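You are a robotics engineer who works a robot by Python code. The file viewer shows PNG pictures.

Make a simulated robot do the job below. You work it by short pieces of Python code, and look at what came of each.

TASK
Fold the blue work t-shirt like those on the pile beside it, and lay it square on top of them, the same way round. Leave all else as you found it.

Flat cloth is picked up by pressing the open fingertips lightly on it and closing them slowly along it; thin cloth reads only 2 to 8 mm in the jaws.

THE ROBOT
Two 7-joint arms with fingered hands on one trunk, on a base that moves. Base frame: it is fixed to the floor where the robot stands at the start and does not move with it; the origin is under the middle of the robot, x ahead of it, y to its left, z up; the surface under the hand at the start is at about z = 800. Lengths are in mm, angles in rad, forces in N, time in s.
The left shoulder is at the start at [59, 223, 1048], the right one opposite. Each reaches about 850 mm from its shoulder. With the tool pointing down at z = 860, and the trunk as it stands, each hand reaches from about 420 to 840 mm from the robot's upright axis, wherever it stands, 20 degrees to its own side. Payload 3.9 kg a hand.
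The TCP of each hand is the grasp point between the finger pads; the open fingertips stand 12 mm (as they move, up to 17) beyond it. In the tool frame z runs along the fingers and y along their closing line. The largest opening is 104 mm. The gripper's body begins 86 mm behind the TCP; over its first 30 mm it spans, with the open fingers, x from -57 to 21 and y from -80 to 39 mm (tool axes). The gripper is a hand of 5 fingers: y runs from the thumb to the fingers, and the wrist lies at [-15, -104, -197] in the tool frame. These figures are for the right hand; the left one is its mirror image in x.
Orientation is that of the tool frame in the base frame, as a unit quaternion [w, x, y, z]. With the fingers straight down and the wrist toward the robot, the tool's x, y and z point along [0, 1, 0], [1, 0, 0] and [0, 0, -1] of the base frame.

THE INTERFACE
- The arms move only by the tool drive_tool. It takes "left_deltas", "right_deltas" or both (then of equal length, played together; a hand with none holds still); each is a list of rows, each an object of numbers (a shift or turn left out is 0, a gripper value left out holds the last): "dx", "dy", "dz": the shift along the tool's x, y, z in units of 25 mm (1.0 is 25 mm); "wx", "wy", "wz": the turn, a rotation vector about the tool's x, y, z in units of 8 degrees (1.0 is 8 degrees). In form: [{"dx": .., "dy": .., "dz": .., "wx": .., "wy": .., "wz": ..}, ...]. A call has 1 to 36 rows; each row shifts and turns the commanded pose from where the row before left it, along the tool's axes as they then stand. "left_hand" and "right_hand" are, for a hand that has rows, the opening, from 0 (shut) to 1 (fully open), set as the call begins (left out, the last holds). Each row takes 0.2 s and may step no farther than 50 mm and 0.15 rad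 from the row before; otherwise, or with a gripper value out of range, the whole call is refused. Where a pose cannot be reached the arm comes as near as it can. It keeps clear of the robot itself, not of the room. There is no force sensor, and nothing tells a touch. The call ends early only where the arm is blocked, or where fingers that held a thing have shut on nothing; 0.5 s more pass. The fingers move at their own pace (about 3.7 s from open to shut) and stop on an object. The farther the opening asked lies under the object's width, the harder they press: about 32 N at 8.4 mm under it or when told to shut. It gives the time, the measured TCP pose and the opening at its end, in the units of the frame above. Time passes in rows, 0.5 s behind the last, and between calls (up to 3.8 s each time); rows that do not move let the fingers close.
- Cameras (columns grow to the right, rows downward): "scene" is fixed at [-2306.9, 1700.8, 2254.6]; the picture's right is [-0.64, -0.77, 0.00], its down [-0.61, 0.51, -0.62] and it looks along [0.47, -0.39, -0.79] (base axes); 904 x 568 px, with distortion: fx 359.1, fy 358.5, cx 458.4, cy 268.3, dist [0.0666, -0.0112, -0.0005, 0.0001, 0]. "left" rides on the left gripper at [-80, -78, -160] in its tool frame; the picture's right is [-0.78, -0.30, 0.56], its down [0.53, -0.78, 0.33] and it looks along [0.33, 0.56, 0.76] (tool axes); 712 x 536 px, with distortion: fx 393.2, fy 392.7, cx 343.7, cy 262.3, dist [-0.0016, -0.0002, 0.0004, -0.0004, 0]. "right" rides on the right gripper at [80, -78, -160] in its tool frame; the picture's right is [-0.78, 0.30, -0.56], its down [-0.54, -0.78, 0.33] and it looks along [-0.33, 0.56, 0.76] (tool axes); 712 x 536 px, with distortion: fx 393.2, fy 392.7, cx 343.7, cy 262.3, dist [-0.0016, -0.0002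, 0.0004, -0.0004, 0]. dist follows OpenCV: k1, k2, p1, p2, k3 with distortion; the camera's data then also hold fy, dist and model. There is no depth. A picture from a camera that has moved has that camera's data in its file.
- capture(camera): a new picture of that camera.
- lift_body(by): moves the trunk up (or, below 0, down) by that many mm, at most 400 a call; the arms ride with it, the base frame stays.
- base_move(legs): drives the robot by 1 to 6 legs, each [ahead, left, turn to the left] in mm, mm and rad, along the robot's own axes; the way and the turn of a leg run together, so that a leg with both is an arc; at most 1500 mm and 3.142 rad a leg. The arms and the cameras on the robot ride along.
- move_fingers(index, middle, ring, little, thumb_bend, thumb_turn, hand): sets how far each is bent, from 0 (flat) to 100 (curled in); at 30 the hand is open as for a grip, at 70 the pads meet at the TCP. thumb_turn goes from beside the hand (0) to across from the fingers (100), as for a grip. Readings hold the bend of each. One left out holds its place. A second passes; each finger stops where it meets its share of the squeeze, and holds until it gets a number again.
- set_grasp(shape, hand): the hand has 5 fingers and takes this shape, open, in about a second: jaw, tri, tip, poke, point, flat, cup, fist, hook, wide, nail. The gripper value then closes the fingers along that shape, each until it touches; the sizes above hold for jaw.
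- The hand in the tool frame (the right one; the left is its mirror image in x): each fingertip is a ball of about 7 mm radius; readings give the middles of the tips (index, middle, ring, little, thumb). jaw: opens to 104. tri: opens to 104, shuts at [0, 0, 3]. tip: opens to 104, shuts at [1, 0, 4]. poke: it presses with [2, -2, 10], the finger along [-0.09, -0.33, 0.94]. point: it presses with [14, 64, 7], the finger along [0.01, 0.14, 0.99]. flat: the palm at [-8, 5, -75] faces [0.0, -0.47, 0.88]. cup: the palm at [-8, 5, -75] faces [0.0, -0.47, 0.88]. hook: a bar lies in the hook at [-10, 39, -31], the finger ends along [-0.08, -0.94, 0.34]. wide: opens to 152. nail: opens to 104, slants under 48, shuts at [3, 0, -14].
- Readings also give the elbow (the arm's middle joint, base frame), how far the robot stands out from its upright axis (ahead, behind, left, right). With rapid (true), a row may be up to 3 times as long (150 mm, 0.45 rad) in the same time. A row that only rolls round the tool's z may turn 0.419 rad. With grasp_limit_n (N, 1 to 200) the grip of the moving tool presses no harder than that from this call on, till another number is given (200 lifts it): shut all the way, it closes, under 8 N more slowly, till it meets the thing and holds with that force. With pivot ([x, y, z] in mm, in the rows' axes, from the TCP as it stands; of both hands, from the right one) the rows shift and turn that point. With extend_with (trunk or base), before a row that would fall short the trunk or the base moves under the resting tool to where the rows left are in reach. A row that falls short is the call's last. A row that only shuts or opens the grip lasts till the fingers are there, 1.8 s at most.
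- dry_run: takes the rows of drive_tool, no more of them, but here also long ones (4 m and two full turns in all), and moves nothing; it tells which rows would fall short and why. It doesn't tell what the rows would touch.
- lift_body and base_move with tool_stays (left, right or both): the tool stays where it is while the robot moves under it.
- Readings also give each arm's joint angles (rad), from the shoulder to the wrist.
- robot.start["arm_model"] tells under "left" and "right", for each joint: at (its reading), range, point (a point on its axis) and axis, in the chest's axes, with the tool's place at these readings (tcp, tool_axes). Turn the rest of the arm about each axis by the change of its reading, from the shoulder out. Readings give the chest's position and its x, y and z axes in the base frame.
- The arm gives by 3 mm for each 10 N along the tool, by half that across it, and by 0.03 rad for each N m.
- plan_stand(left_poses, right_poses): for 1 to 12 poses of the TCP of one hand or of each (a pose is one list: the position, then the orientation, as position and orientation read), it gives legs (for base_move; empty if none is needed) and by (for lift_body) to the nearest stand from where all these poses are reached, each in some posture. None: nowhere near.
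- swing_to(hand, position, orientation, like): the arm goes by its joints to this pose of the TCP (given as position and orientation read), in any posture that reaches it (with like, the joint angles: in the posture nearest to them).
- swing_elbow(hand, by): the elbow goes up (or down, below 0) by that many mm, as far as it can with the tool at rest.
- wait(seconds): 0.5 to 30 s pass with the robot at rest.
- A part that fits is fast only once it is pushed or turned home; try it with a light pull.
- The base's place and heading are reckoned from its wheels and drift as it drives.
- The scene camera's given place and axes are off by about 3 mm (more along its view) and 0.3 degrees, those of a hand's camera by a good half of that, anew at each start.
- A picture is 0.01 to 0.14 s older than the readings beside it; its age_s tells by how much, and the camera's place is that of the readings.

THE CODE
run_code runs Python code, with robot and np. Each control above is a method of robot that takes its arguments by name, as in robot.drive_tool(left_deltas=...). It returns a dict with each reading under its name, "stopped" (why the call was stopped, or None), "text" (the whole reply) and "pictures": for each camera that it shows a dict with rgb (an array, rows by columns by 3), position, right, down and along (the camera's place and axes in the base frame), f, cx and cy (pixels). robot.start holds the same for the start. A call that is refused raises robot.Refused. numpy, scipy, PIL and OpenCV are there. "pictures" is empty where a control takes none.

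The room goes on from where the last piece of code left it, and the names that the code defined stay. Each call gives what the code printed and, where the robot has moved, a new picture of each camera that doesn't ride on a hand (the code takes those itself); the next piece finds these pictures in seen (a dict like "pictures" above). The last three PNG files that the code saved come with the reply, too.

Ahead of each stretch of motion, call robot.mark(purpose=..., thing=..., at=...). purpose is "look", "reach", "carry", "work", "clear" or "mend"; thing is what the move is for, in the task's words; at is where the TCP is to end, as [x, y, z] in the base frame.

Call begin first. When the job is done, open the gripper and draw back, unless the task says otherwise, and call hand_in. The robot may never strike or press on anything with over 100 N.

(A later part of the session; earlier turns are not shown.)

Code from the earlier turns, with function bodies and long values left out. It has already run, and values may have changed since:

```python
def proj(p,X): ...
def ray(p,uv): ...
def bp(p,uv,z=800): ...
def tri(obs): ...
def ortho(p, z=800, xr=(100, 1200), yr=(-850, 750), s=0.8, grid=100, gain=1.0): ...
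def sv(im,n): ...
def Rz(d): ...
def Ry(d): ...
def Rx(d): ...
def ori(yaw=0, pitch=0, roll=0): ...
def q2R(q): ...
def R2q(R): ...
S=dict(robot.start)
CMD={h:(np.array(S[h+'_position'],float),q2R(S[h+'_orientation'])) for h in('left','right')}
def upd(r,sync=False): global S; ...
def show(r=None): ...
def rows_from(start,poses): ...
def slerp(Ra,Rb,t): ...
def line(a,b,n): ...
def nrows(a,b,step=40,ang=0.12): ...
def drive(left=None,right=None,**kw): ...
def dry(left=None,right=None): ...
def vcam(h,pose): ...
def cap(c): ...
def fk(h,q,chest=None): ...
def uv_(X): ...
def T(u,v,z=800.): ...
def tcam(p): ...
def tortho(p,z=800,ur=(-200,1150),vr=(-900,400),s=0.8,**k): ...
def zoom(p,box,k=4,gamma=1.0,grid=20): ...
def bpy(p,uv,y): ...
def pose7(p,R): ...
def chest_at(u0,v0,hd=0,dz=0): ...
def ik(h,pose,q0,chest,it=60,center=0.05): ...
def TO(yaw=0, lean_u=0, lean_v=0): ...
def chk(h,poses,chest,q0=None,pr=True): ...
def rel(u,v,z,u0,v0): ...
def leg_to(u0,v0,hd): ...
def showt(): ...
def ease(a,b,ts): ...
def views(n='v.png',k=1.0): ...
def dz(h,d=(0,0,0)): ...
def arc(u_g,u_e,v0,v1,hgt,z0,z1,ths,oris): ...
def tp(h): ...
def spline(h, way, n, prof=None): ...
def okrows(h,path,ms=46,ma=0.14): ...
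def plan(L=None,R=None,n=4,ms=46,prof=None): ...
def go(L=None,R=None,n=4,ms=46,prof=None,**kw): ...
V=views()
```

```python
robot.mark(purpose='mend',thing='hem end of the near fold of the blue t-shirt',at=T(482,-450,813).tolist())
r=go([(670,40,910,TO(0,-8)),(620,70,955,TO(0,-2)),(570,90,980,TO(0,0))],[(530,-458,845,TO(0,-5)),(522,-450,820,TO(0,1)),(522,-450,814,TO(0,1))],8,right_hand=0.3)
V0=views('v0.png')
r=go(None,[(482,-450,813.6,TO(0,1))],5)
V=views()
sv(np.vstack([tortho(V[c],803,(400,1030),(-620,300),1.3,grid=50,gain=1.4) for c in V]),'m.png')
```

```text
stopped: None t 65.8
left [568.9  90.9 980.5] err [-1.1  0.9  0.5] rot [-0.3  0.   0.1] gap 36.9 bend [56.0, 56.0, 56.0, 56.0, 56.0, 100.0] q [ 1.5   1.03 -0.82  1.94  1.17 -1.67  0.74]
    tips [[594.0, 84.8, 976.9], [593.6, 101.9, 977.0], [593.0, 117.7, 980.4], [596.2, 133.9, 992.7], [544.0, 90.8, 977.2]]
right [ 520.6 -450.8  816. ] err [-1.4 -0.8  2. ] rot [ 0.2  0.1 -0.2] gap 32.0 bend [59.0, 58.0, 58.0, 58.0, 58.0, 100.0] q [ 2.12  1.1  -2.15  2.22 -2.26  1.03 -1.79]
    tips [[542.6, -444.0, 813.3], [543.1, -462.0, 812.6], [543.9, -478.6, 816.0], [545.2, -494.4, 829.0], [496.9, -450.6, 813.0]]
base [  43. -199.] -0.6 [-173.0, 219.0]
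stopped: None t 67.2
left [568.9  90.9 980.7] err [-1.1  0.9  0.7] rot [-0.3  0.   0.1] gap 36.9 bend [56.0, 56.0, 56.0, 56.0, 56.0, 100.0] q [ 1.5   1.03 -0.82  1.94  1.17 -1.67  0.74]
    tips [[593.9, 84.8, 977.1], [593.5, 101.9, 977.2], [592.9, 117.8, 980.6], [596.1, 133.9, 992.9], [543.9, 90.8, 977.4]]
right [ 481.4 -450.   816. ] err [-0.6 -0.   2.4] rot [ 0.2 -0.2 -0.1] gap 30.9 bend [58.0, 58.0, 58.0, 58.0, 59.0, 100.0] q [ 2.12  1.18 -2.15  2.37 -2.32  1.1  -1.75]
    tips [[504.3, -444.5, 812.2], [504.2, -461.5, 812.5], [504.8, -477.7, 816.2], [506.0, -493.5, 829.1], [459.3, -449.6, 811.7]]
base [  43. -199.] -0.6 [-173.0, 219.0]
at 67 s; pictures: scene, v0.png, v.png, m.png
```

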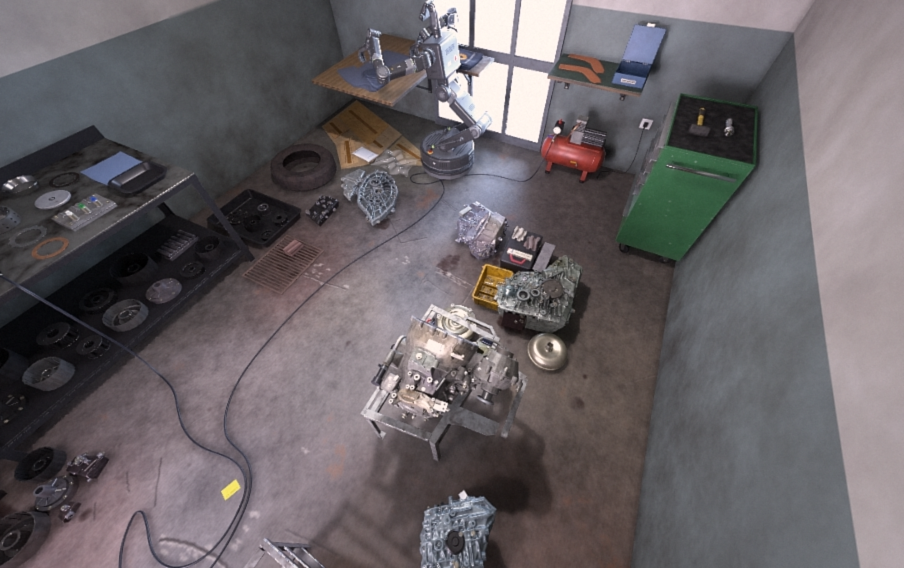

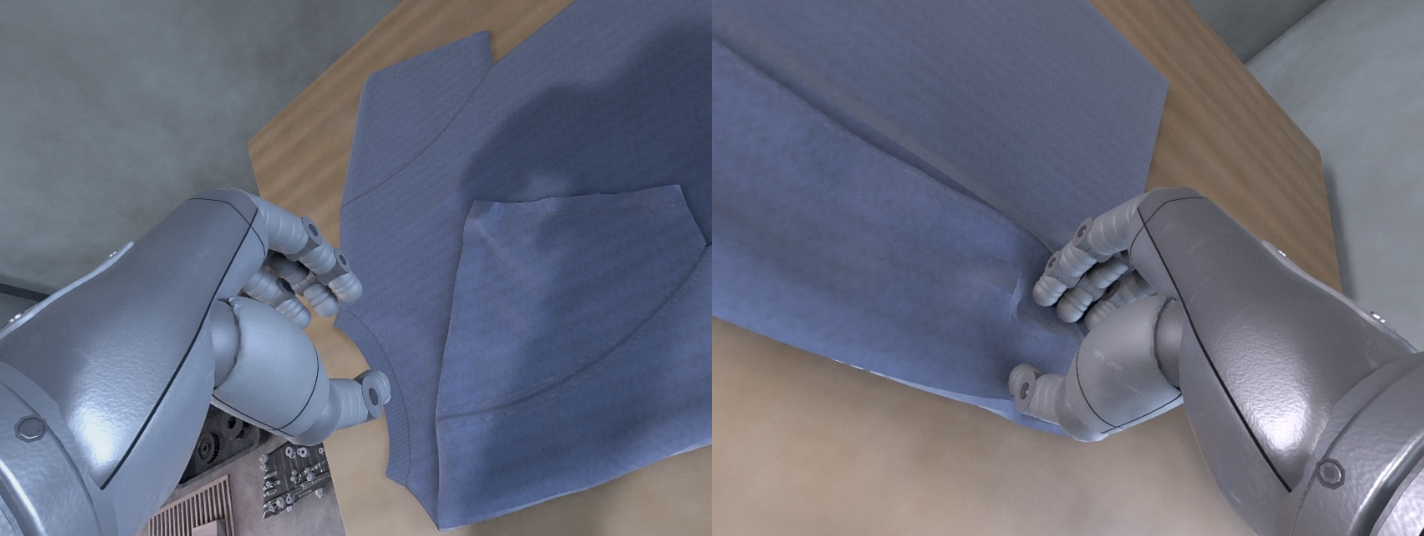

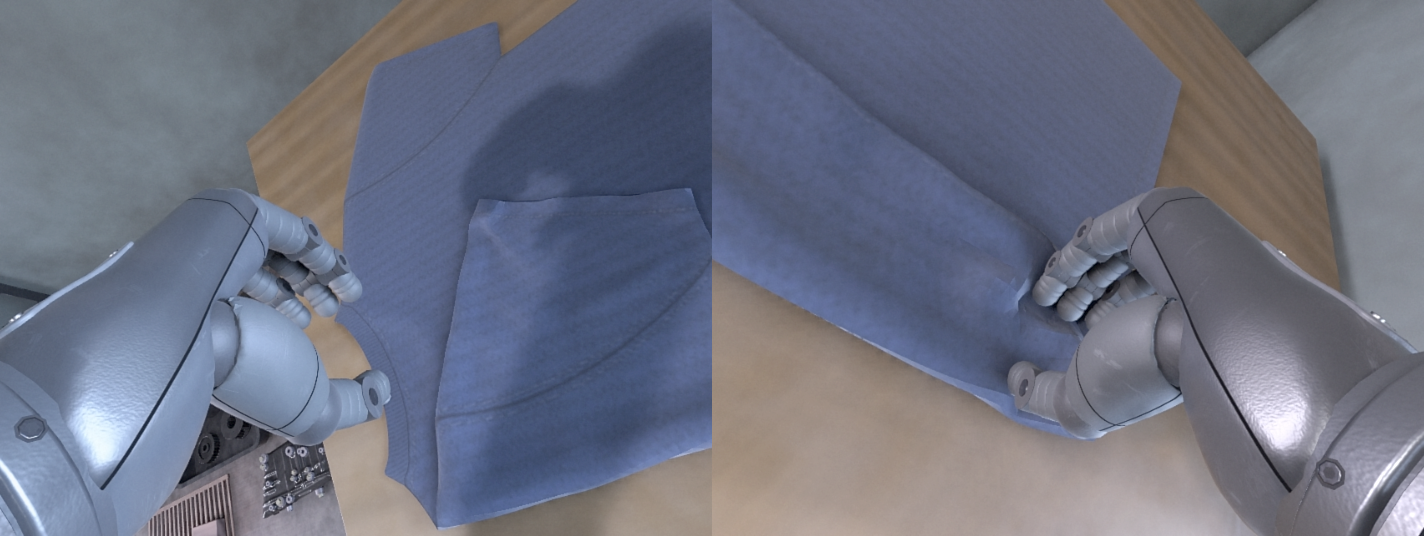

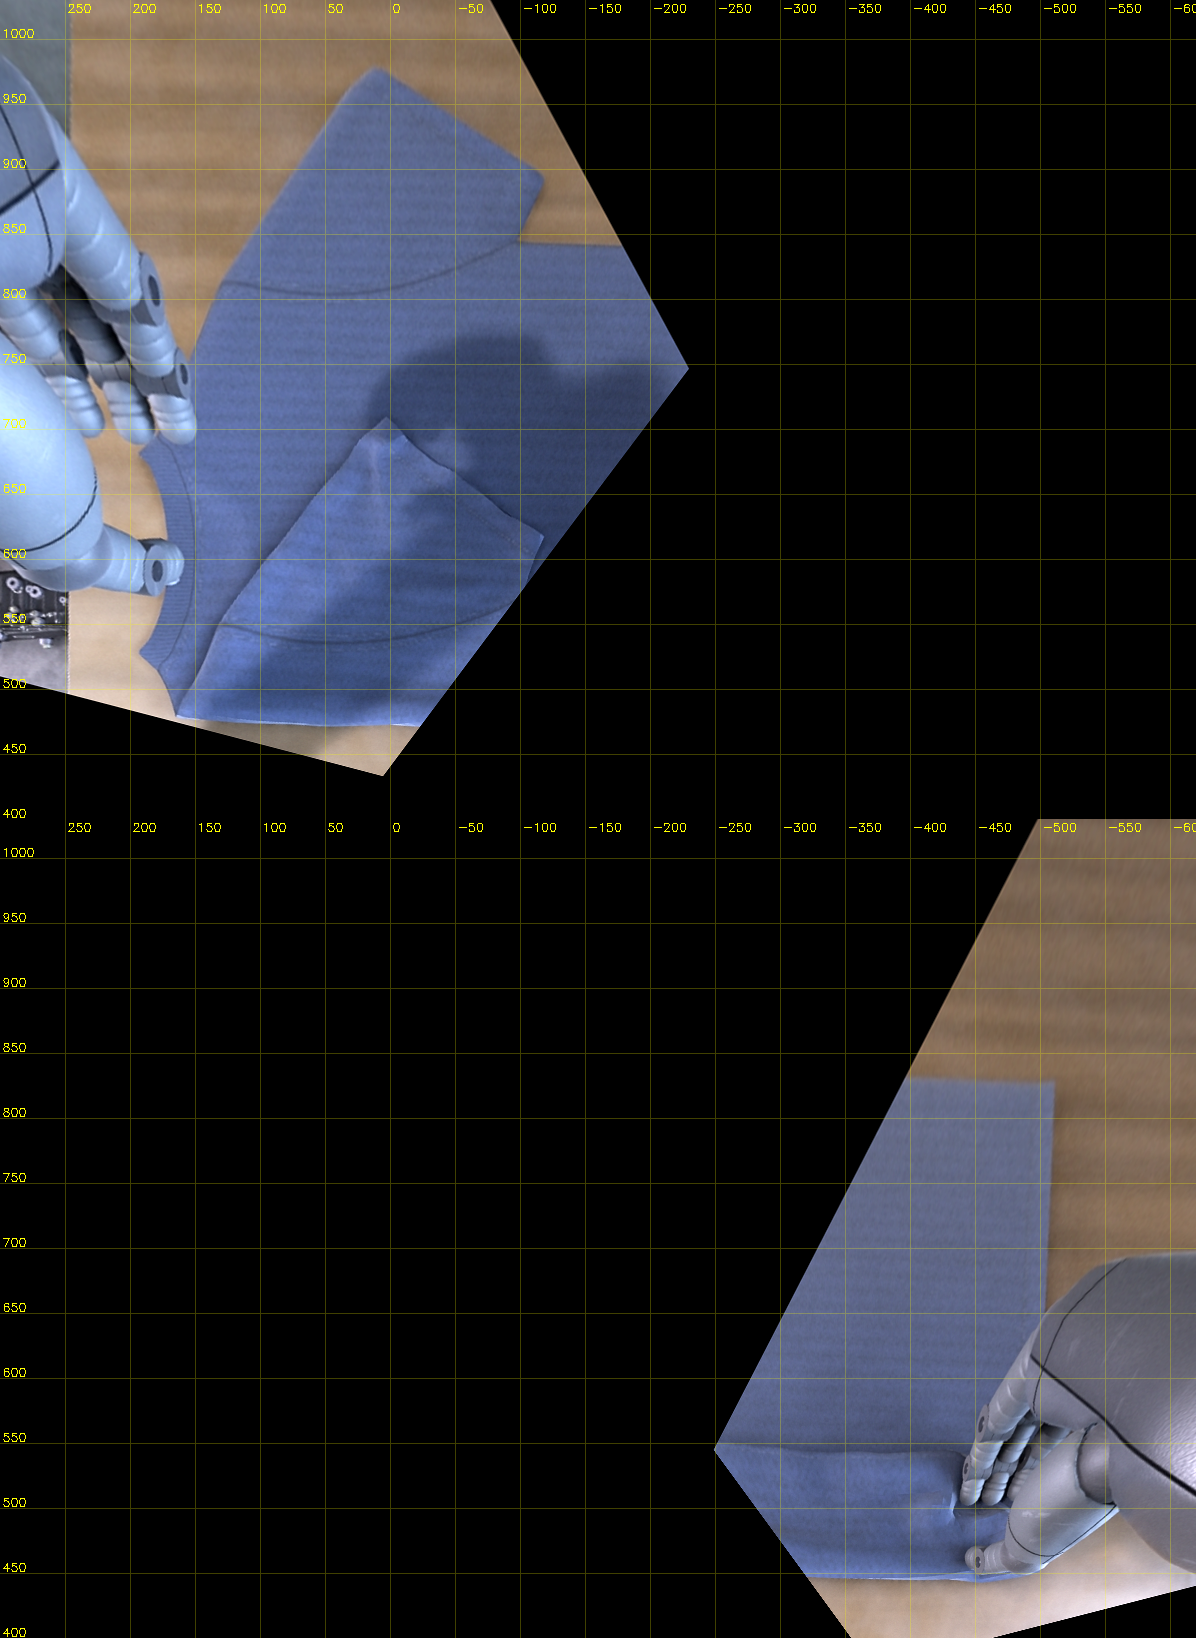

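```python
E1=V
qL=S['left_joint angles'];qR=S['right_joint angles']
for u0,v0 in ((180,-140),(170,-200)):
    print(u0,v0);ch=chest_at(u0,v0)
    chk('left',[(T(880,7,900),TO(0,1)),(T(944,7,812),TO(0,1)),(T(850,7,930),TO(0,10)),(T(744,7,970),TO(0,15)),(T(640,7,920),TO(0,25)),(T(577,7,830),TO(0,32))],ch,qL)
    chk('right',[(T(740,-488,900),TO(0,1)),(T(800,-488,812),TO(0,1)),(T(722,-488,860),TO(0,15)),(T(675,-488,828),TO(0,30))],ch,qR)
```

```text
180 -140
   left [880.   7. 900.] err 0 marg 0.69 [ 1.65  0.44 -1.25  1.22  0.95 -1.31  0.75] elb [ 542.  207. 1027.]
   left [944.   7. 812.] err 0 marg 0.63 [ 1.55  0.23 -1.21  0.74  0.89 -1.05  0.54] elb [557. 140. 994.]
   left [850.   7. 930.] err 0 marg 0.70 [ 1.68  0.58 -1.3   1.53  0.85 -1.31  0.95] elb [ 522.  247. 1037.]
   left [744.   7. 970.] err 0 marg 0.49 [ 1.86  0.78 -1.43  2.02  0.89 -1.43  1.25] elb [ 483.  300. 1081.]
   left [640.   7. 920.] err 5 marg 0.00 [ 1.74  0.89 -1.54  2.51  0.51 -1.63  1.58] elb [ 460.  325. 1049.]
   left [577.   7. 830.] err 108 marg 0.00 [ 0.71  0.84 -1.17  2.51 -0.35 -1.69  1.25] elb [365. 315. 853.]
   right [ 740. -488.  900.] err 0 marg 0.55 [ 1.85  1.2  -1.56  1.81 -1.91  1.14 -2.45] elb [ 376. -661. 1064.]
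   right [ 800. -488.  812.] err 0 marg 0.54 [ 1.71  1.04 -1.65  1.56 -1.99  0.91 -2.46] elb [ 422. -635. 1041.]
   right [ 722. -488.  860.] err 0 marg 0.46 [ 1.53  1.36 -1.42  2.05 -2.33  0.9  -2.19] elb [ 324. -680. 1033.]
   right [ 675. -488.  828.] err 106 marg 0.00 [ 0.89  1.54 -1.1   2.29 -2.86  0.74 -1.61] elb [ 264. -690. 1034.]
170 -200
   left [880.   7. 900.] err 0 marg 0.72 [ 1.62  0.53 -1.18  1.18  0.97 -1.28  0.61] elb [ 520.  172. 1021.]
   left [944.   7. 812.] err 0 marg 0.63 [ 1.54  0.29 -1.14  0.66  0.93 -1.01  0.37] elb [543.  99. 994.]
   left [850.   7. 930.] err 0 marg 0.75 [ 1.63  0.68 -1.22  1.5   0.88 -1.26  0.8 ] elb [ 494.  215. 1026.]
   left [744.   7. 970.] err 0 marg 0.51 [ 1.76  0.93 -1.31  2.01  0.9  -1.37  1.08] elb [ 441.  273. 1058.]
   left [640.   7. 920.] err 1 marg 0.00 [ 1.54  1.14 -1.32  2.51  0.52 -1.44  1.38] elb [ 381.  312. 1023.]
   left [577.   7. 830.] err 122 marg 0.00 [ 0.82  1.21 -1.23  2.51 -0.24 -1.43  1.48] elb [315. 322. 945.]
   right [ 740. -488.  900.] err 0 marg 0.67 [ 1.89  1.07 -1.61  1.84 -1.97  1.18 -2.28] elb [ 403. -700. 1073.]
   right [ 800. -488.  812.] err 0 marg 0.70 [ 1.73  0.92 -1.69  1.58 -2.06  0.96 -2.3 ] elb [ 443. -672. 1044.]
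   right [ 722. -488.  860.] err 0 marg 0.42 [ 1.59  1.21 -1.48  2.09 -2.43  1.03 -2.03] elb [ 362. -723. 1030.]
   right [ 675. -488.  828.] err 75 marg 0.00 [ 0.52  1.24 -0.62  2.33 -2.86  0.99 -1.91] elb [ 284. -729.  944.]
at 67 s; pictures: none, as the robot has not moved
```

```python
for u0,v0 in ((20,-180),(-10,-180)):
    print(u0,v0);ch=chest_at(u0,v0)
    chk('left',[(T(744,7,970),TO(0,15)),(T(640,7,920),TO(0,25)),(T(577,7,830),TO(0,35))],ch,[1.76,0.93,-1.31,2.01,0.9,-1.37,1.08])
    chk('right',[(T(722,-488,860),TO(0,15)),(T(675,-488,828),TO(0,25)),(T(675,-488,828),TO(0,35)),(T(675,-488,828),TO(-15,35)),(T(675,-488,828),TO(15,35))],ch,[1.59,1.21,-1.48,2.09,-2.43,1.03,-2.03])
```

```text
20 -180
   left [744.   7. 970.] err 0 marg 0.83 [ 1.73  0.57 -1.27  1.33  0.87 -1.17  0.78] elb [ 364.  204. 1051.]
   left [640.   7. 920.] err 0 marg 0.55 [ 1.51  0.85 -1.26  1.96  0.51 -1.25  1.16] elb [ 305.  276. 1001.]
   left [577.   7. 830.] err 0 marg 0.31 [ 1.02  0.92 -1.16  2.2  -0.08 -1.22  1.35] elb [243. 293. 914.]
   right [ 722. -488.  860.] err 0 marg 0.68 [ 1.78  0.88 -1.71  1.43 -2.18  0.75 -2.27] elb [ 303. -643. 1055.]
   right [ 675. -488.  828.] err 0 marg 0.17 [ 1.39  1.05 -1.37  1.73 -2.69  0.77 -2.01] elb [ 250. -677.  989.]
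   right [ 675. -488.  828.] err 29 marg 0.00 [ 0.76  0.87 -0.6   1.79 -2.86  0.77 -2.3 ] elb [ 215. -646.  875.]
   right [ 675. -488.  828.] err 106 marg 0.00 [ 1.07  0.98 -1.06  1.82 -2.86  0.96 -1.68] elb [ 239. -665.  933.]
   right [ 675. -488.  828.] err 0 marg 0.12 [ 0.97  1.03 -0.9   1.74 -2.75  0.54 -2.43] elb [ 217. -676.  930.]
-10 -180
   left [744.   7. 970.] err 0 marg 0.88 [ 1.73  0.49 -1.25  1.15  0.88 -1.12  0.69] elb [ 347.  180. 1051.]
   left [640.   7. 920.] err 0 marg 0.67 [ 1.5   0.79 -1.23  1.84  0.52 -1.2   1.1 ] elb [287. 262. 996.]
   left [577.   7. 830.] err 0 marg 0.42 [ 1.04  0.88 -1.14  2.09 -0.04 -1.16  1.32] elb [225. 283. 911.]
   right [ 722. -488.  860.] err 0 marg 0.65 [ 1.8   0.79 -1.76  1.27 -2.09  0.69 -2.35] elb [ 294. -621. 1059.]
   right [ 675. -488.  828.] err 0 marg 0.22 [ 1.47  0.98 -1.45  1.6  -2.65  0.71 -2.03] elb [ 242. -663.  996.]
   right [ 675. -488.  828.] err 24 marg 0.00 [ 0.9   0.86 -0.74  1.66 -2.86  0.71 -2.25] elb [ 210. -642.  892.]
   right [ 675. -488.  828.] err 94 marg 0.00 [ 1.24  0.94 -1.24  1.7  -2.86  0.9  -1.61] elb [ 234. -657.  953.]
   right [ 675. -488.  828.] err 0 marg 0.14 [ 1.11  0.99 -1.04  1.61 -2.72  0.48 -2.42] elb [ 212. -667.  941.]
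at 67 s; pictures: none, as the robot has not moved
```

```python
ch=(np.array(S['chest position']),np.array(S['chest axes']).T)
a=(T(560,-460,930),TO(0,15)); b=(T(610,-488,930),TO(0,10))
qa,e,m,_=ik('right',a,S['right_joint angles'],ch);print(np.round(qa,2),e,m)
qb,e,m,_=ik('right',b,qa+np.array([0,0,0,0,np.pi,-2*qa[5],np.pi]),ch);print(np.round(qb,2),e,m)
HP=np.array([[0,0,0],[80,-78,-160],[-45,40,-10],[0,-40,0],[-57,39,-100]])
for t in np.linspace(0,1,11):
    p,R,pts,_=fk('right',qa+(qb-qa)*t,ch)
    X=uv_(p+HP@R.T);print(np.round(X[0]),'dev',round(np.linalg.norm(p-(a[0]+(b[0]-a[0])*t))),'min v',round(X[:,1].min()),'max v',round(X[:,1].max()),'min z',round(X[:,2].min()),'elbow',np.round(uv_(pts[3])))
```

```text
[ 1.84  1.19 -1.52  2.23 -2.26  1.22 -2.  ] 3.414732579865584e-13 0.2874286081378048
[ 1.7   1.11 -1.33  1.96  1.01 -1.22  0.89] 2.860211967291808e-13 0.5556479735356483
[ 560. -460.  930.] dev 0 min v -517 max v -380 min z 920 elbow [ 236. -723. 1064.]
[ 535. -376.  936.] dev 92 min v -480 max v -371 min z 922 elbow [ 239. -722. 1062.]
[ 515. -312.  982.] dev 172 min v -430 max v -307 min z 937 elbow [ 241. -720. 1061.]
[ 516. -282. 1053.] dev 231 min v -448 max v -282 min z 978 elbow [ 244. -719. 1059.]
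[ 543. -290. 1121.] dev 266 min v -485 max v -265 min z 1021 elbow [ 246. -718. 1057.]
[ 588. -330. 1162.] dev 273 min v -502 max v -282 min z 1081 elbow [ 249. -717. 1056.]
[ 636. -385. 1163.] dev 254 min v -493 max v -333 min z 1038 elbow [ 251. -716. 1054.]
[ 670. -438. 1124.] dev 212 min v -477 max v -383 min z 1018 elbow [ 254. -714. 1052.]
[ 679. -476. 1060.] dev 152 min v -505 max v -434 min z 1025 elbow [ 256. -713. 1050.]
[ 658. -492.  989.] dev 79 min v -515 max v -413 min z 971 elbow [ 258. -712. 1048.]
[ 610. -488.  930.] dev 0 min v -545 max v -408 min z 923 elbow [ 261. -711. 1046.]
at 67 s; pictures: none, as the robot has not moved
```

```python
robot.mark(purpose='reach',thing='far sleeve tip and far hem corner of the blue t-shirt',at=T(760,-5,920).tolist())
r=go([(640,55,965,TO(0,1)),(700,20,940,TO(0,2)),(755,-10,915,TO(0,3))],[(485,-450,845,TO(0,3)),(590,-470,890,TO(0,10)),(705,-490,900,TO(0,18))],10,right_hand=0.25)
if r and r['stopped'] is None:
    E2=views('v0.png')
    ch=(np.array(S['chest position']),np.array(S['chest axes']).T)
    qa=np.array(S['right_joint angles'])
    for b in [(T(640,-505,905),TO(0,5)),(T(690,-500,900),TO(0,14))]:
        qb,e,m,_=ik('right',b,qa+np.array([0,0,0,0,np.pi,-2*qa[5],np.pi]),ch);print(np.round(qb,2),e,m)
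        XS=np.array([uv_(fk('right',qa+(qb-qa)*t,ch)[0]+HP@fk('right',qa+(qb-qa)*t,ch)[1].T) for t in np.linspace(0,1,21)])
        print(XS.reshape(-1,3).min(0),XS.reshape(-1,3).max(0))
        try:
            r=robot.swing_to(hand='right',position=b[0].tolist(),orientation=R2q(b[1]),like=[float(x) for x in qb]);upd(r);CMD['right']=b;showt();break
        except robot.Refused as ex: print('refused',ex)
```

```text
stopped: stopped in row 5 (right hand): the held thing left the tool; the commanded pose is now the measured one t 68.5
left [655.7  45.5 960.4] err [-99.3  55.5  45.4] rot [-0.8  1.7  0. ] gap 36.9 bend [56.0, 56.0, 56.0, 56.0, 56.0, 100.0] q [ 1.53  0.78 -0.91  1.67  0.99 -1.59  0.68]
    tips [[680.8, 39.4, 957.3], [680.4, 56.5, 957.5], [679.8, 72.3, 960.9], [682.7, 88.5, 973.3], [630.9, 45.5, 956.5]]
right [ 497.8 -454.3  857.1] err [-207.2   35.7  -42.9] rot [-5.3 12.  -0.2] gap 26.0 bend [60.0, 60.0, 60.0, 60.0, 61.0, 100.0] q [ 2.19  1.21 -2.09  2.36 -2.25  1.13 -1.81]
    tips [[517.9, -448.5, 855.2], [518.4, -465.9, 855.7], [518.2, -482.7, 859.1], [518.5, -497.2, 870.5], [478.4, -454.2, 852.7]]
base [  43. -199.] -0.6 [-173.0, 218.0]
at 69 s; pictures: scene
```

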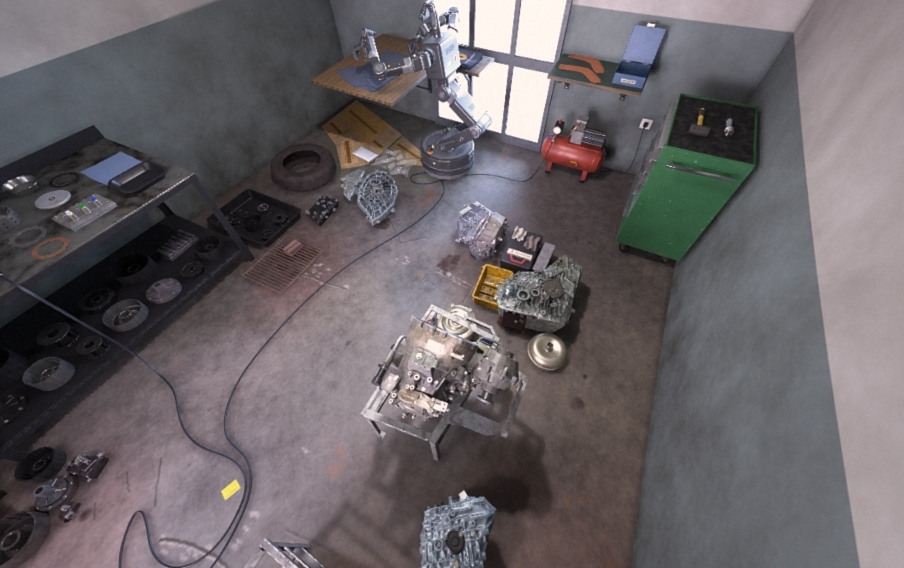

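```python
upd({},True)
_drive=drive
def drive(left=None,right=None,**kw):
    r=_drive(left,right,**kw)
    if r['stopped']: upd(r,True)
    return r
V=views()
sv(np.hstack([tortho(V['left'],804,(400,1000),(-250,250),1.4,grid=50,gain=1.5),tortho(V['right'],804,(400,1000),(-600,-100),1.4,grid=50,gain=1.6)]),'m.png')
```

```text
at 69 s; pictures: v.png, m.png
```

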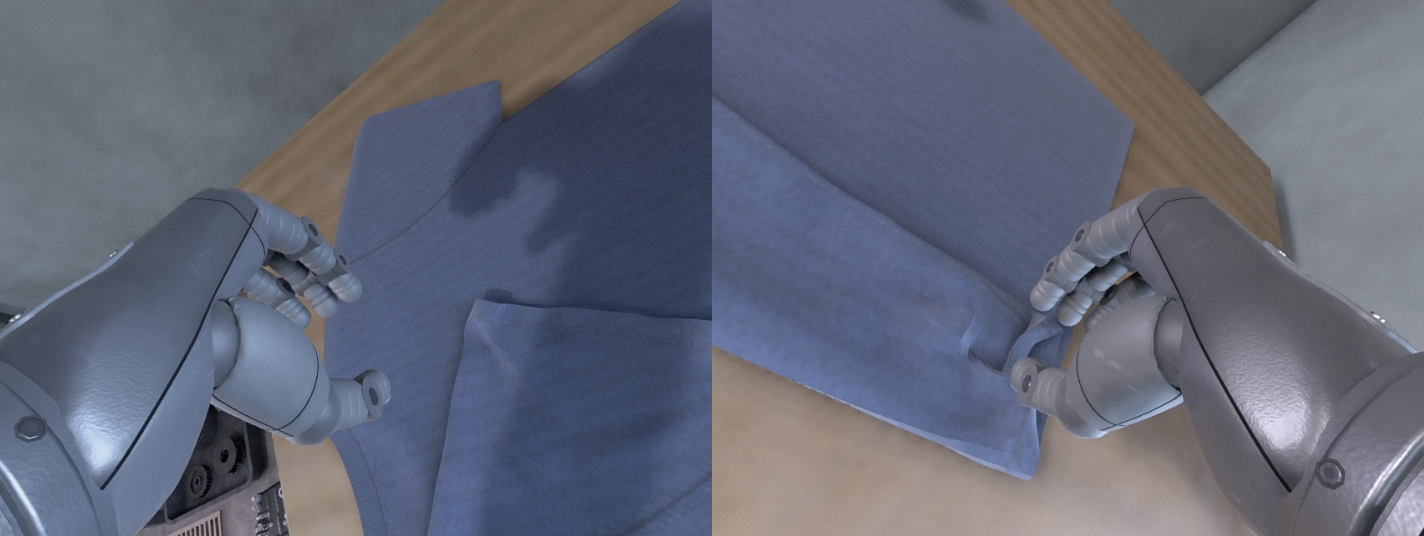

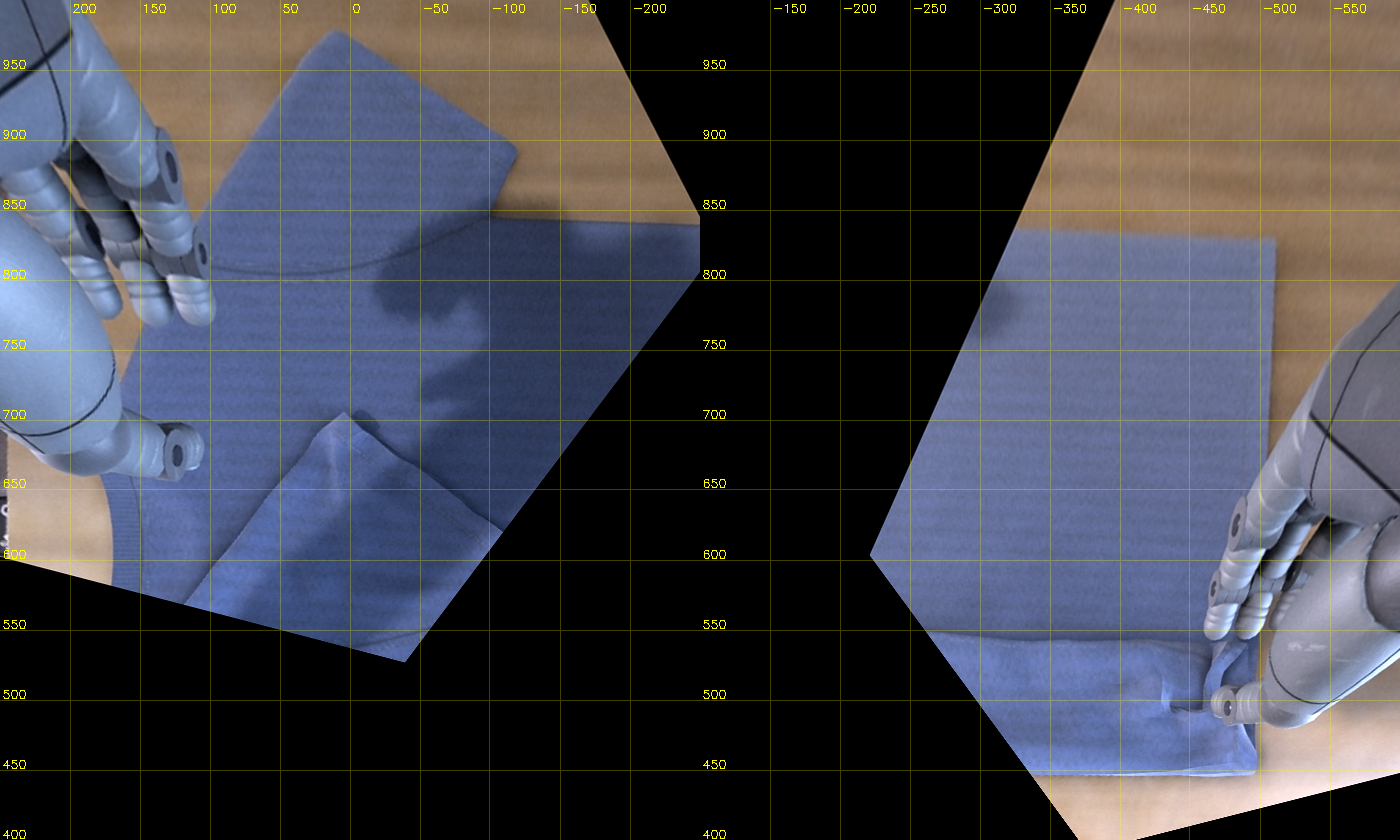

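```python
robot.mark(purpose='reach',thing='far sleeve tip and far hem corner of the blue t-shirt',at=T(755,-10,915).tolist())
r=go([(705,18,938,TO(0,2)),(755,-10,915,TO(0,3))],[(590,-470,890,TO(0,10)),(705,-490,900,TO(0,18))],6)
if r and r['stopped'] is None:
    E2=views('v0.png')
    ch=(np.array(S['chest position']),np.array(S['chest axes']).T)
    qa=np.array(S['right_joint angles'])
    for b in [(T(640,-505,905),TO(0,5)),(T(690,-500,900),TO(0,14))]:
        qb,e,m,_=ik('right',b,qa+np.array([0,0,0,0,np.pi,-2*qa[5],np.pi]),ch);print(np.round(qb,2),e,m)
        XS=np.array([uv_(fk('right',qa+(qb-qa)*t,ch)[0]+HP@fk('right',qa+(qb-qa)*t,ch)[1].T) for t in np.linspace(0,1,21)])
        print(XS.reshape(-1,3).min(0),XS.reshape(-1,3).max(0))
        try:
            r=robot.swing_to(hand='right',position=b[0].tolist(),orientation=R2q(b[1]),like=[float(x) for x in qb]);upd(r);CMD['right']=b;showt();break
        except robot.Refused as ex: print('refused',ex)
```

```text
stopped: None t 70.9
left [755.5  -9.8 914.6] err [ 0.5  0.2 -0.4] rot [-0.  -0.1 -0.1] gap 36.9 bend [56.0, 56.0, 56.0, 56.0, 56.0, 100.0] q [ 1.54  0.5  -0.99  1.25  0.83 -1.38  0.6 ]
    tips [[780.6, -16.0, 912.3], [780.3, 1.1, 912.5], [779.6, 16.9, 915.9], [782.1, 33.0, 928.4], [730.8, -9.8, 909.9]]
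right [ 705.2 -489.8  900. ] err [ 0.2  0.2 -0. ] rot [-0.2  0.1 -0.1] gap 26.0 bend [60.0, 60.0, 60.0, 60.0, 61.0, 100.0] q [ 2.09  0.93 -2.02  1.69 -2.25  0.75 -2.  ]
    tips [[725.1, -483.9, 902.6], [725.5, -501.3, 903.3], [724.7, -518.1, 906.6], [722.4, -532.6, 917.8], [687.2, -489.8, 891.4]]
base [  43. -199.] -0.6 [-173.0, 218.0]
[ 1.73  1.05 -1.41  1.77  1.09 -1.17  0.78] 2.4203665994506955e-13 0.7412405714157682
[ 544.4362516  -562.94071161  888.92004729] [ 764.86553405 -328.38105729 1152.06948837]
stopped: None t 76.3
left [755.5 -10.1 914.6] err [ 0.5 -0.1 -0.4] rot [-0.  -0.1 -0. ] gap 36.9 bend [56.0, 56.0, 56.0, 56.0, 56.0, 100.0] q [ 1.54  0.5  -0.99  1.24  0.82 -1.38  0.6 ]
    tips [[780.6, -16.2, 912.3], [780.3, 0.9, 912.5], [779.5, 16.7, 915.9], [782.1, 32.8, 928.4], [730.8, -10.1, 909.9]]
right [ 640.7 -505.   904.9] err [ 0.7 -0.  -0.1] rot [-0.2  0.1 -0.1] gap 26.3 bend [60.0, 60.0, 60.0, 60.0, 61.0, 100.0] q [ 1.66  1.04 -1.32  1.78  1.08 -1.2   0.76]
    tips [[660.7, -499.1, 903.0], [661.3, -516.5, 903.6], [661.1, -533.3, 907.0], [661.5, -547.8, 918.4], [621.3, -505.0, 900.5]]
base [  43. -199.] -0.6 [-173.0, 218.0]
at 76 s; pictures: scene, v0.png
```

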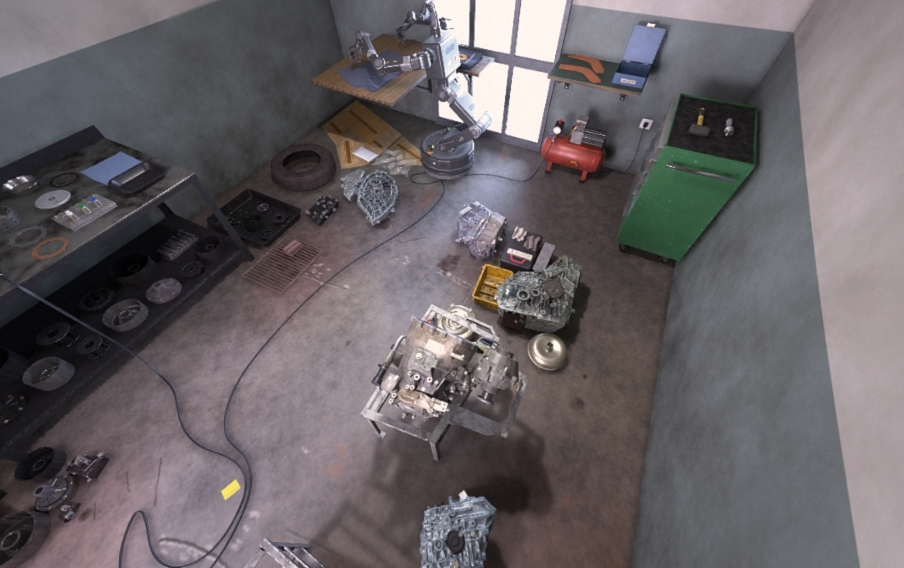

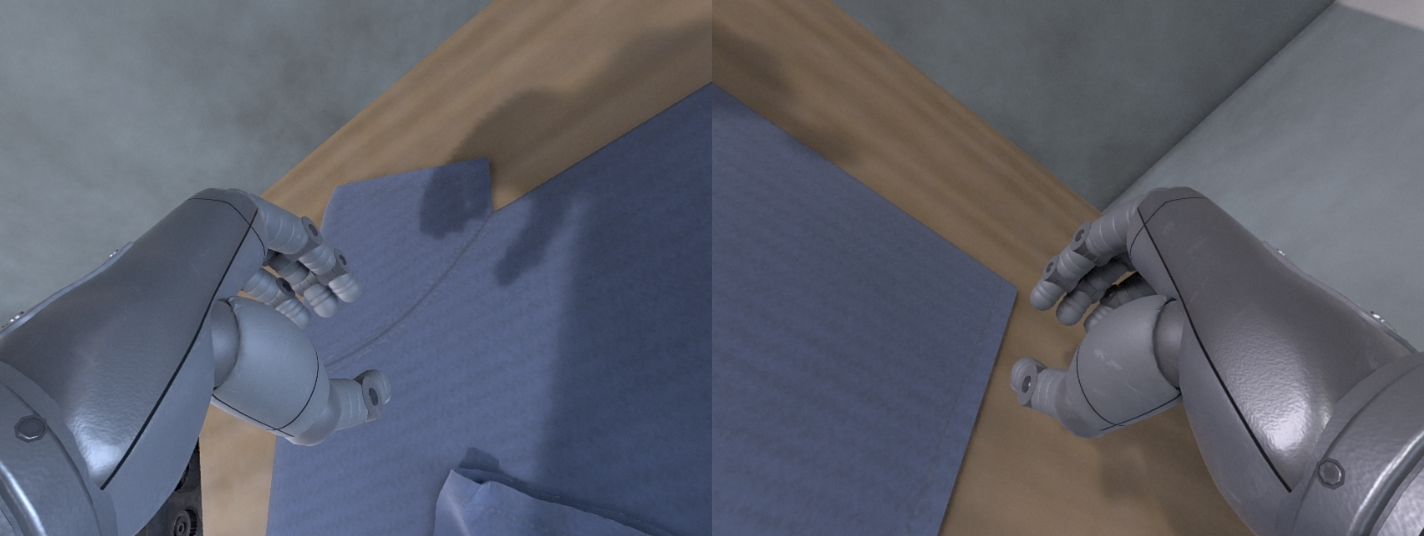

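```python
r=robot.base_move(legs=[leg_to(175,-185,0)]);upd(r,True);showt()
F1=views()
sv(np.hstack([tortho(F1['left'],801.5,(740,1060),(-170,150),2.2,grid=20,gain=1.5),tortho(F1['right'],801.5,(640,960),(-600,-280),2.2,grid=20,gain=1.6)]),'m.png')
```

```text
stopped: None t 78.0
left [883.1  12.3 914.4] err [0. 0. 0.] rot [0. 0. 0.] gap 36.9 bend [56.0, 56.0, 56.0, 56.0, 56.0, 100.0] q [ 1.54  0.49 -0.99  1.24  0.83 -1.37  0.6 ]
    tips [[908.3, 6.4, 912.1], [907.9, 23.5, 912.3], [906.9, 39.3, 915.8], [909.3, 55.4, 928.2], [858.4, 12.0, 909.7]]
right [ 774.4 -484.4  904.5] err [0. 0. 0.] rot [0. 0. 0.] gap 26.3 bend [60.0, 60.0, 60.0, 60.0, 61.0, 100.0] q [ 1.66  1.04 -1.33  1.77  1.08 -1.2   0.76]
    tips [[794.3, -478.3, 902.6], [795.1, -495.7, 903.1], [795.2, -512.5, 906.6], [795.7, -527.0, 917.9], [755.0, -484.6, 900.2]]
base [ 174. -184.] 0.1 [-174.0, 218.0]
at 78 s; pictures: scene, v.png, m.png
```

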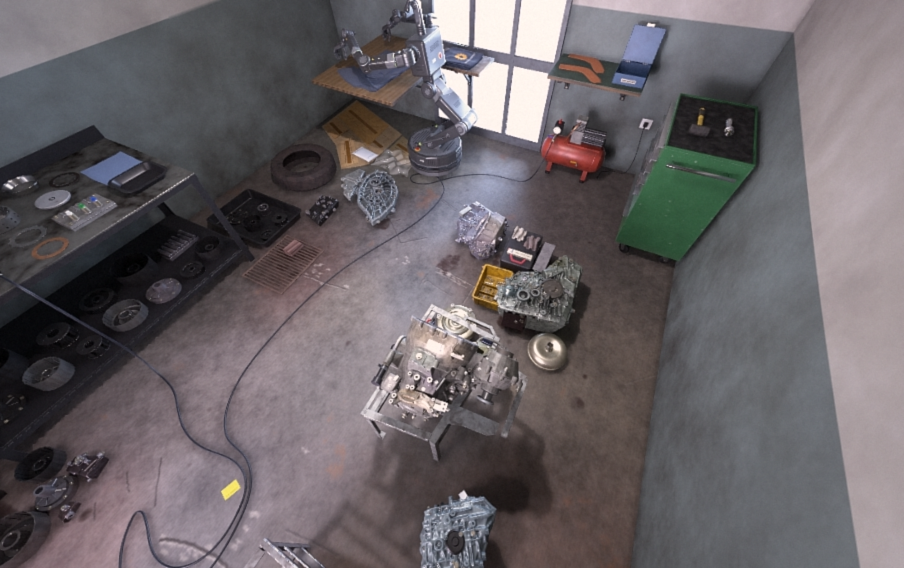

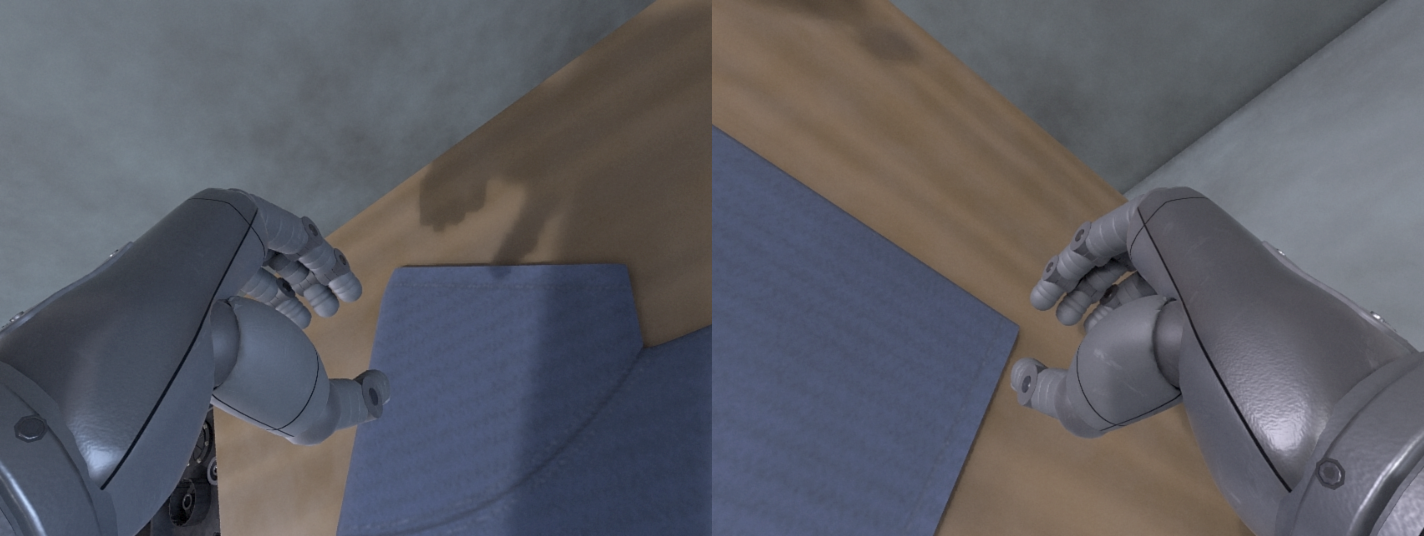

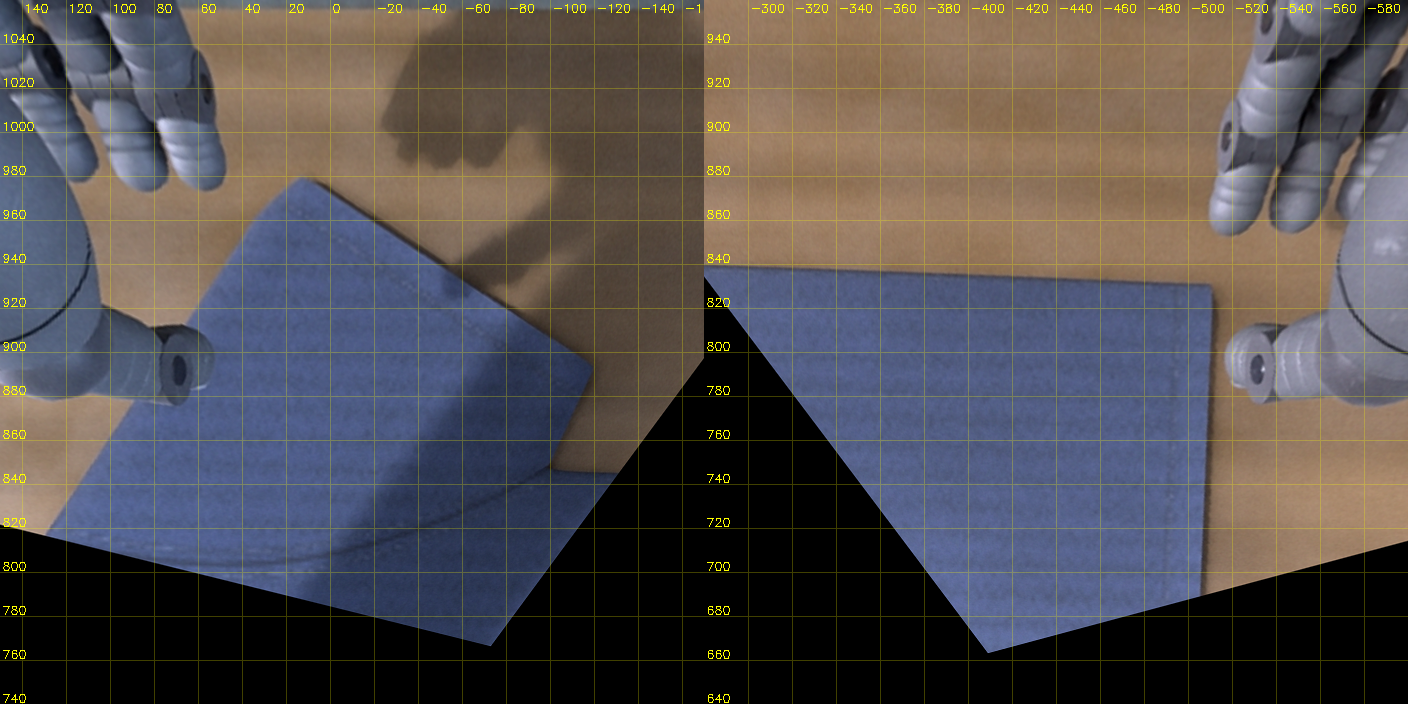

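```python
robot.mark(purpose='reach',thing='far sleeve tip and far hem corner of the blue t-shirt',at=T(947,8,811).tolist())
r=go([(935,9,845,TO(0,2)),(947,8,818,TO(0,1.5)),(947,8,811,TO(0,1.5))],[(799,-489,845,TO(0,2)),(804,-490,818,TO(0,1)),(804,-490,811,TO(0,1))],7,left_hand=0.27)
V0=views('v0.png')
```

```text
stopped: None t 79.9
left [947.1   7.8 813.6] err [ 0.1 -0.2  2.6] rot [ 0.  -0.1  0. ] gap 27.3 bend [60.0, 59.0, 59.0, 59.0, 60.0, 100.0] q [ 1.49  0.26 -1.    0.7   0.8  -1.06  0.38]
    tips [[968.5, 2.6, 810.9], [968.2, 19.0, 809.8], [967.7, 34.9, 813.5], [970.6, 50.3, 825.9], [925.2, 8.7, 810.4]]
right [ 803.6 -490.2  813.7] err [-0.4 -0.2  2.7] rot [ 0.2 -0.2  0.2] gap 27.0 bend [60.0, 60.0, 60.0, 60.0, 60.0, 100.0] q [ 1.51  0.94 -1.36  1.58  1.01 -1.06  0.72]
    tips [[823.4, -484.2, 810.6], [824.1, -501.6, 811.0], [824.3, -518.4, 814.4], [825.4, -532.9, 825.7], [783.9, -490.4, 811.7]]
base [ 174. -184.] 0.1 [-174.0, 218.0]
at 80 s; pictures: scene, v0.png
```

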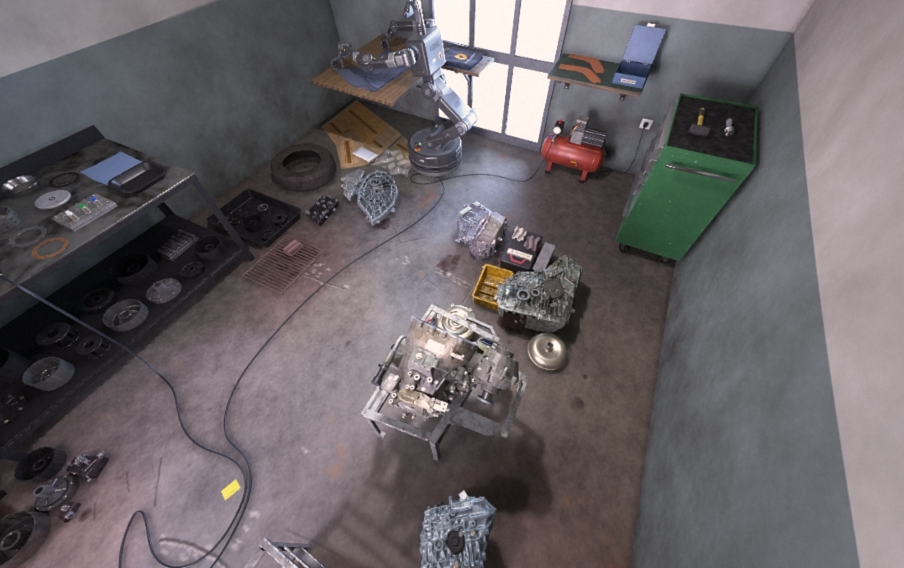

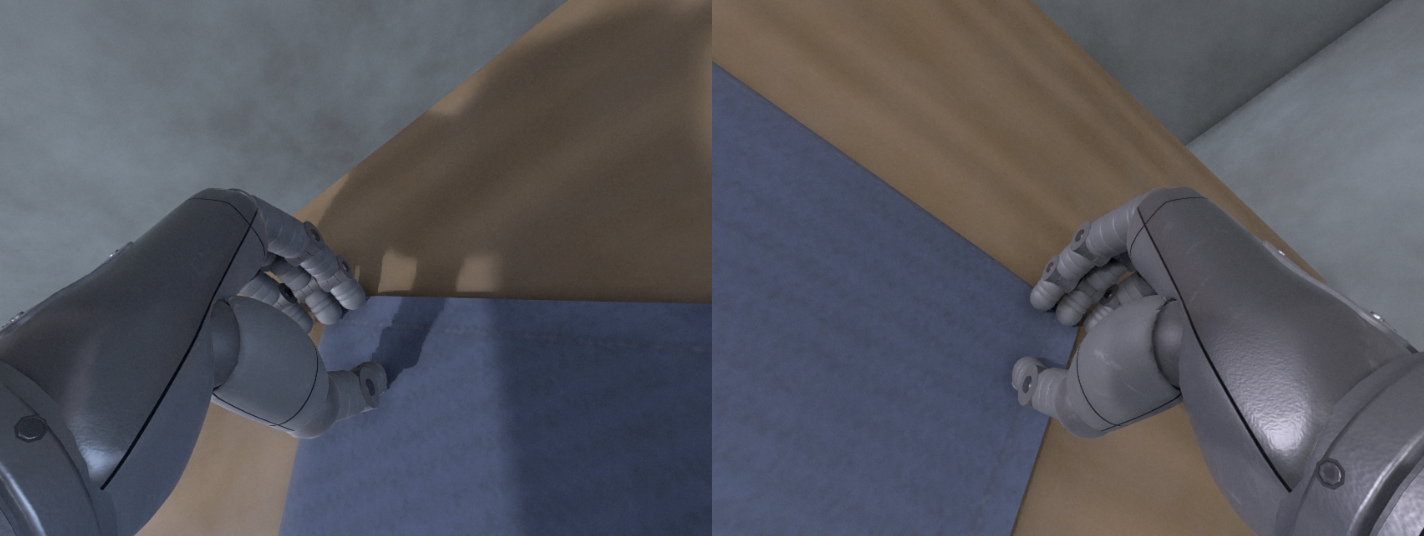

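```python
robot.mark(purpose='work',thing='pinch the far side of the blue t-shirt',at=T(936,8,812).tolist())
n=7
pl=[(T(947-11*min(1,(i+1)/4),8,811.9),TO(0,1.8)) for i in range(n)]
pr=[(T(804-11*min(1,(i+1)/4),-490,811.9),TO(0,2.6)) for i in range(n)]
r=drive(pl,pr,left_hand=0,right_hand=0);showt()
V=views()
sv(np.hstack([zoom(V['left'],(280,240,480,420),3.5,0.6),zoom(V['right'],(230,240,430,420),3.5,0.6)]),'z1.png')
```

```text
stopped: None t 82.0
left [935.7   7.8 813.8] err [-0.3 -0.2  1.9] rot [-0.1  0.1  0. ] gap 0.0 bend [70.0, 71.0, 72.0, 72.0, 70.0, 100.0] q [ 1.46  0.31 -1.01  0.82  0.78 -1.09  0.44]
    tips [[939.0, 0.9, 810.7], [938.4, 20.5, 809.1], [935.3, 33.8, 814.6], [937.4, 51.4, 826.0], [935.0, 9.3, 811.7]]
right [ 792.8 -489.2  814.3] err [-0.2  0.8  2.4] rot [ 0.1 -0.3 -0.2] gap 0.0 bend [71.0, 71.0, 72.0, 72.0, 70.0, 100.0] q [ 1.52  0.98 -1.4   1.65  0.97 -1.04  0.79]
    tips [[793.0, -483.7, 811.3], [796.1, -502.8, 811.6], [792.9, -517.1, 814.6], [793.6, -531.5, 826.8], [791.5, -491.1, 812.2]]
base [ 174. -184.] 0.1 [-174.0, 218.0]
at 82 s; pictures: scene, v.png, z1.png
```

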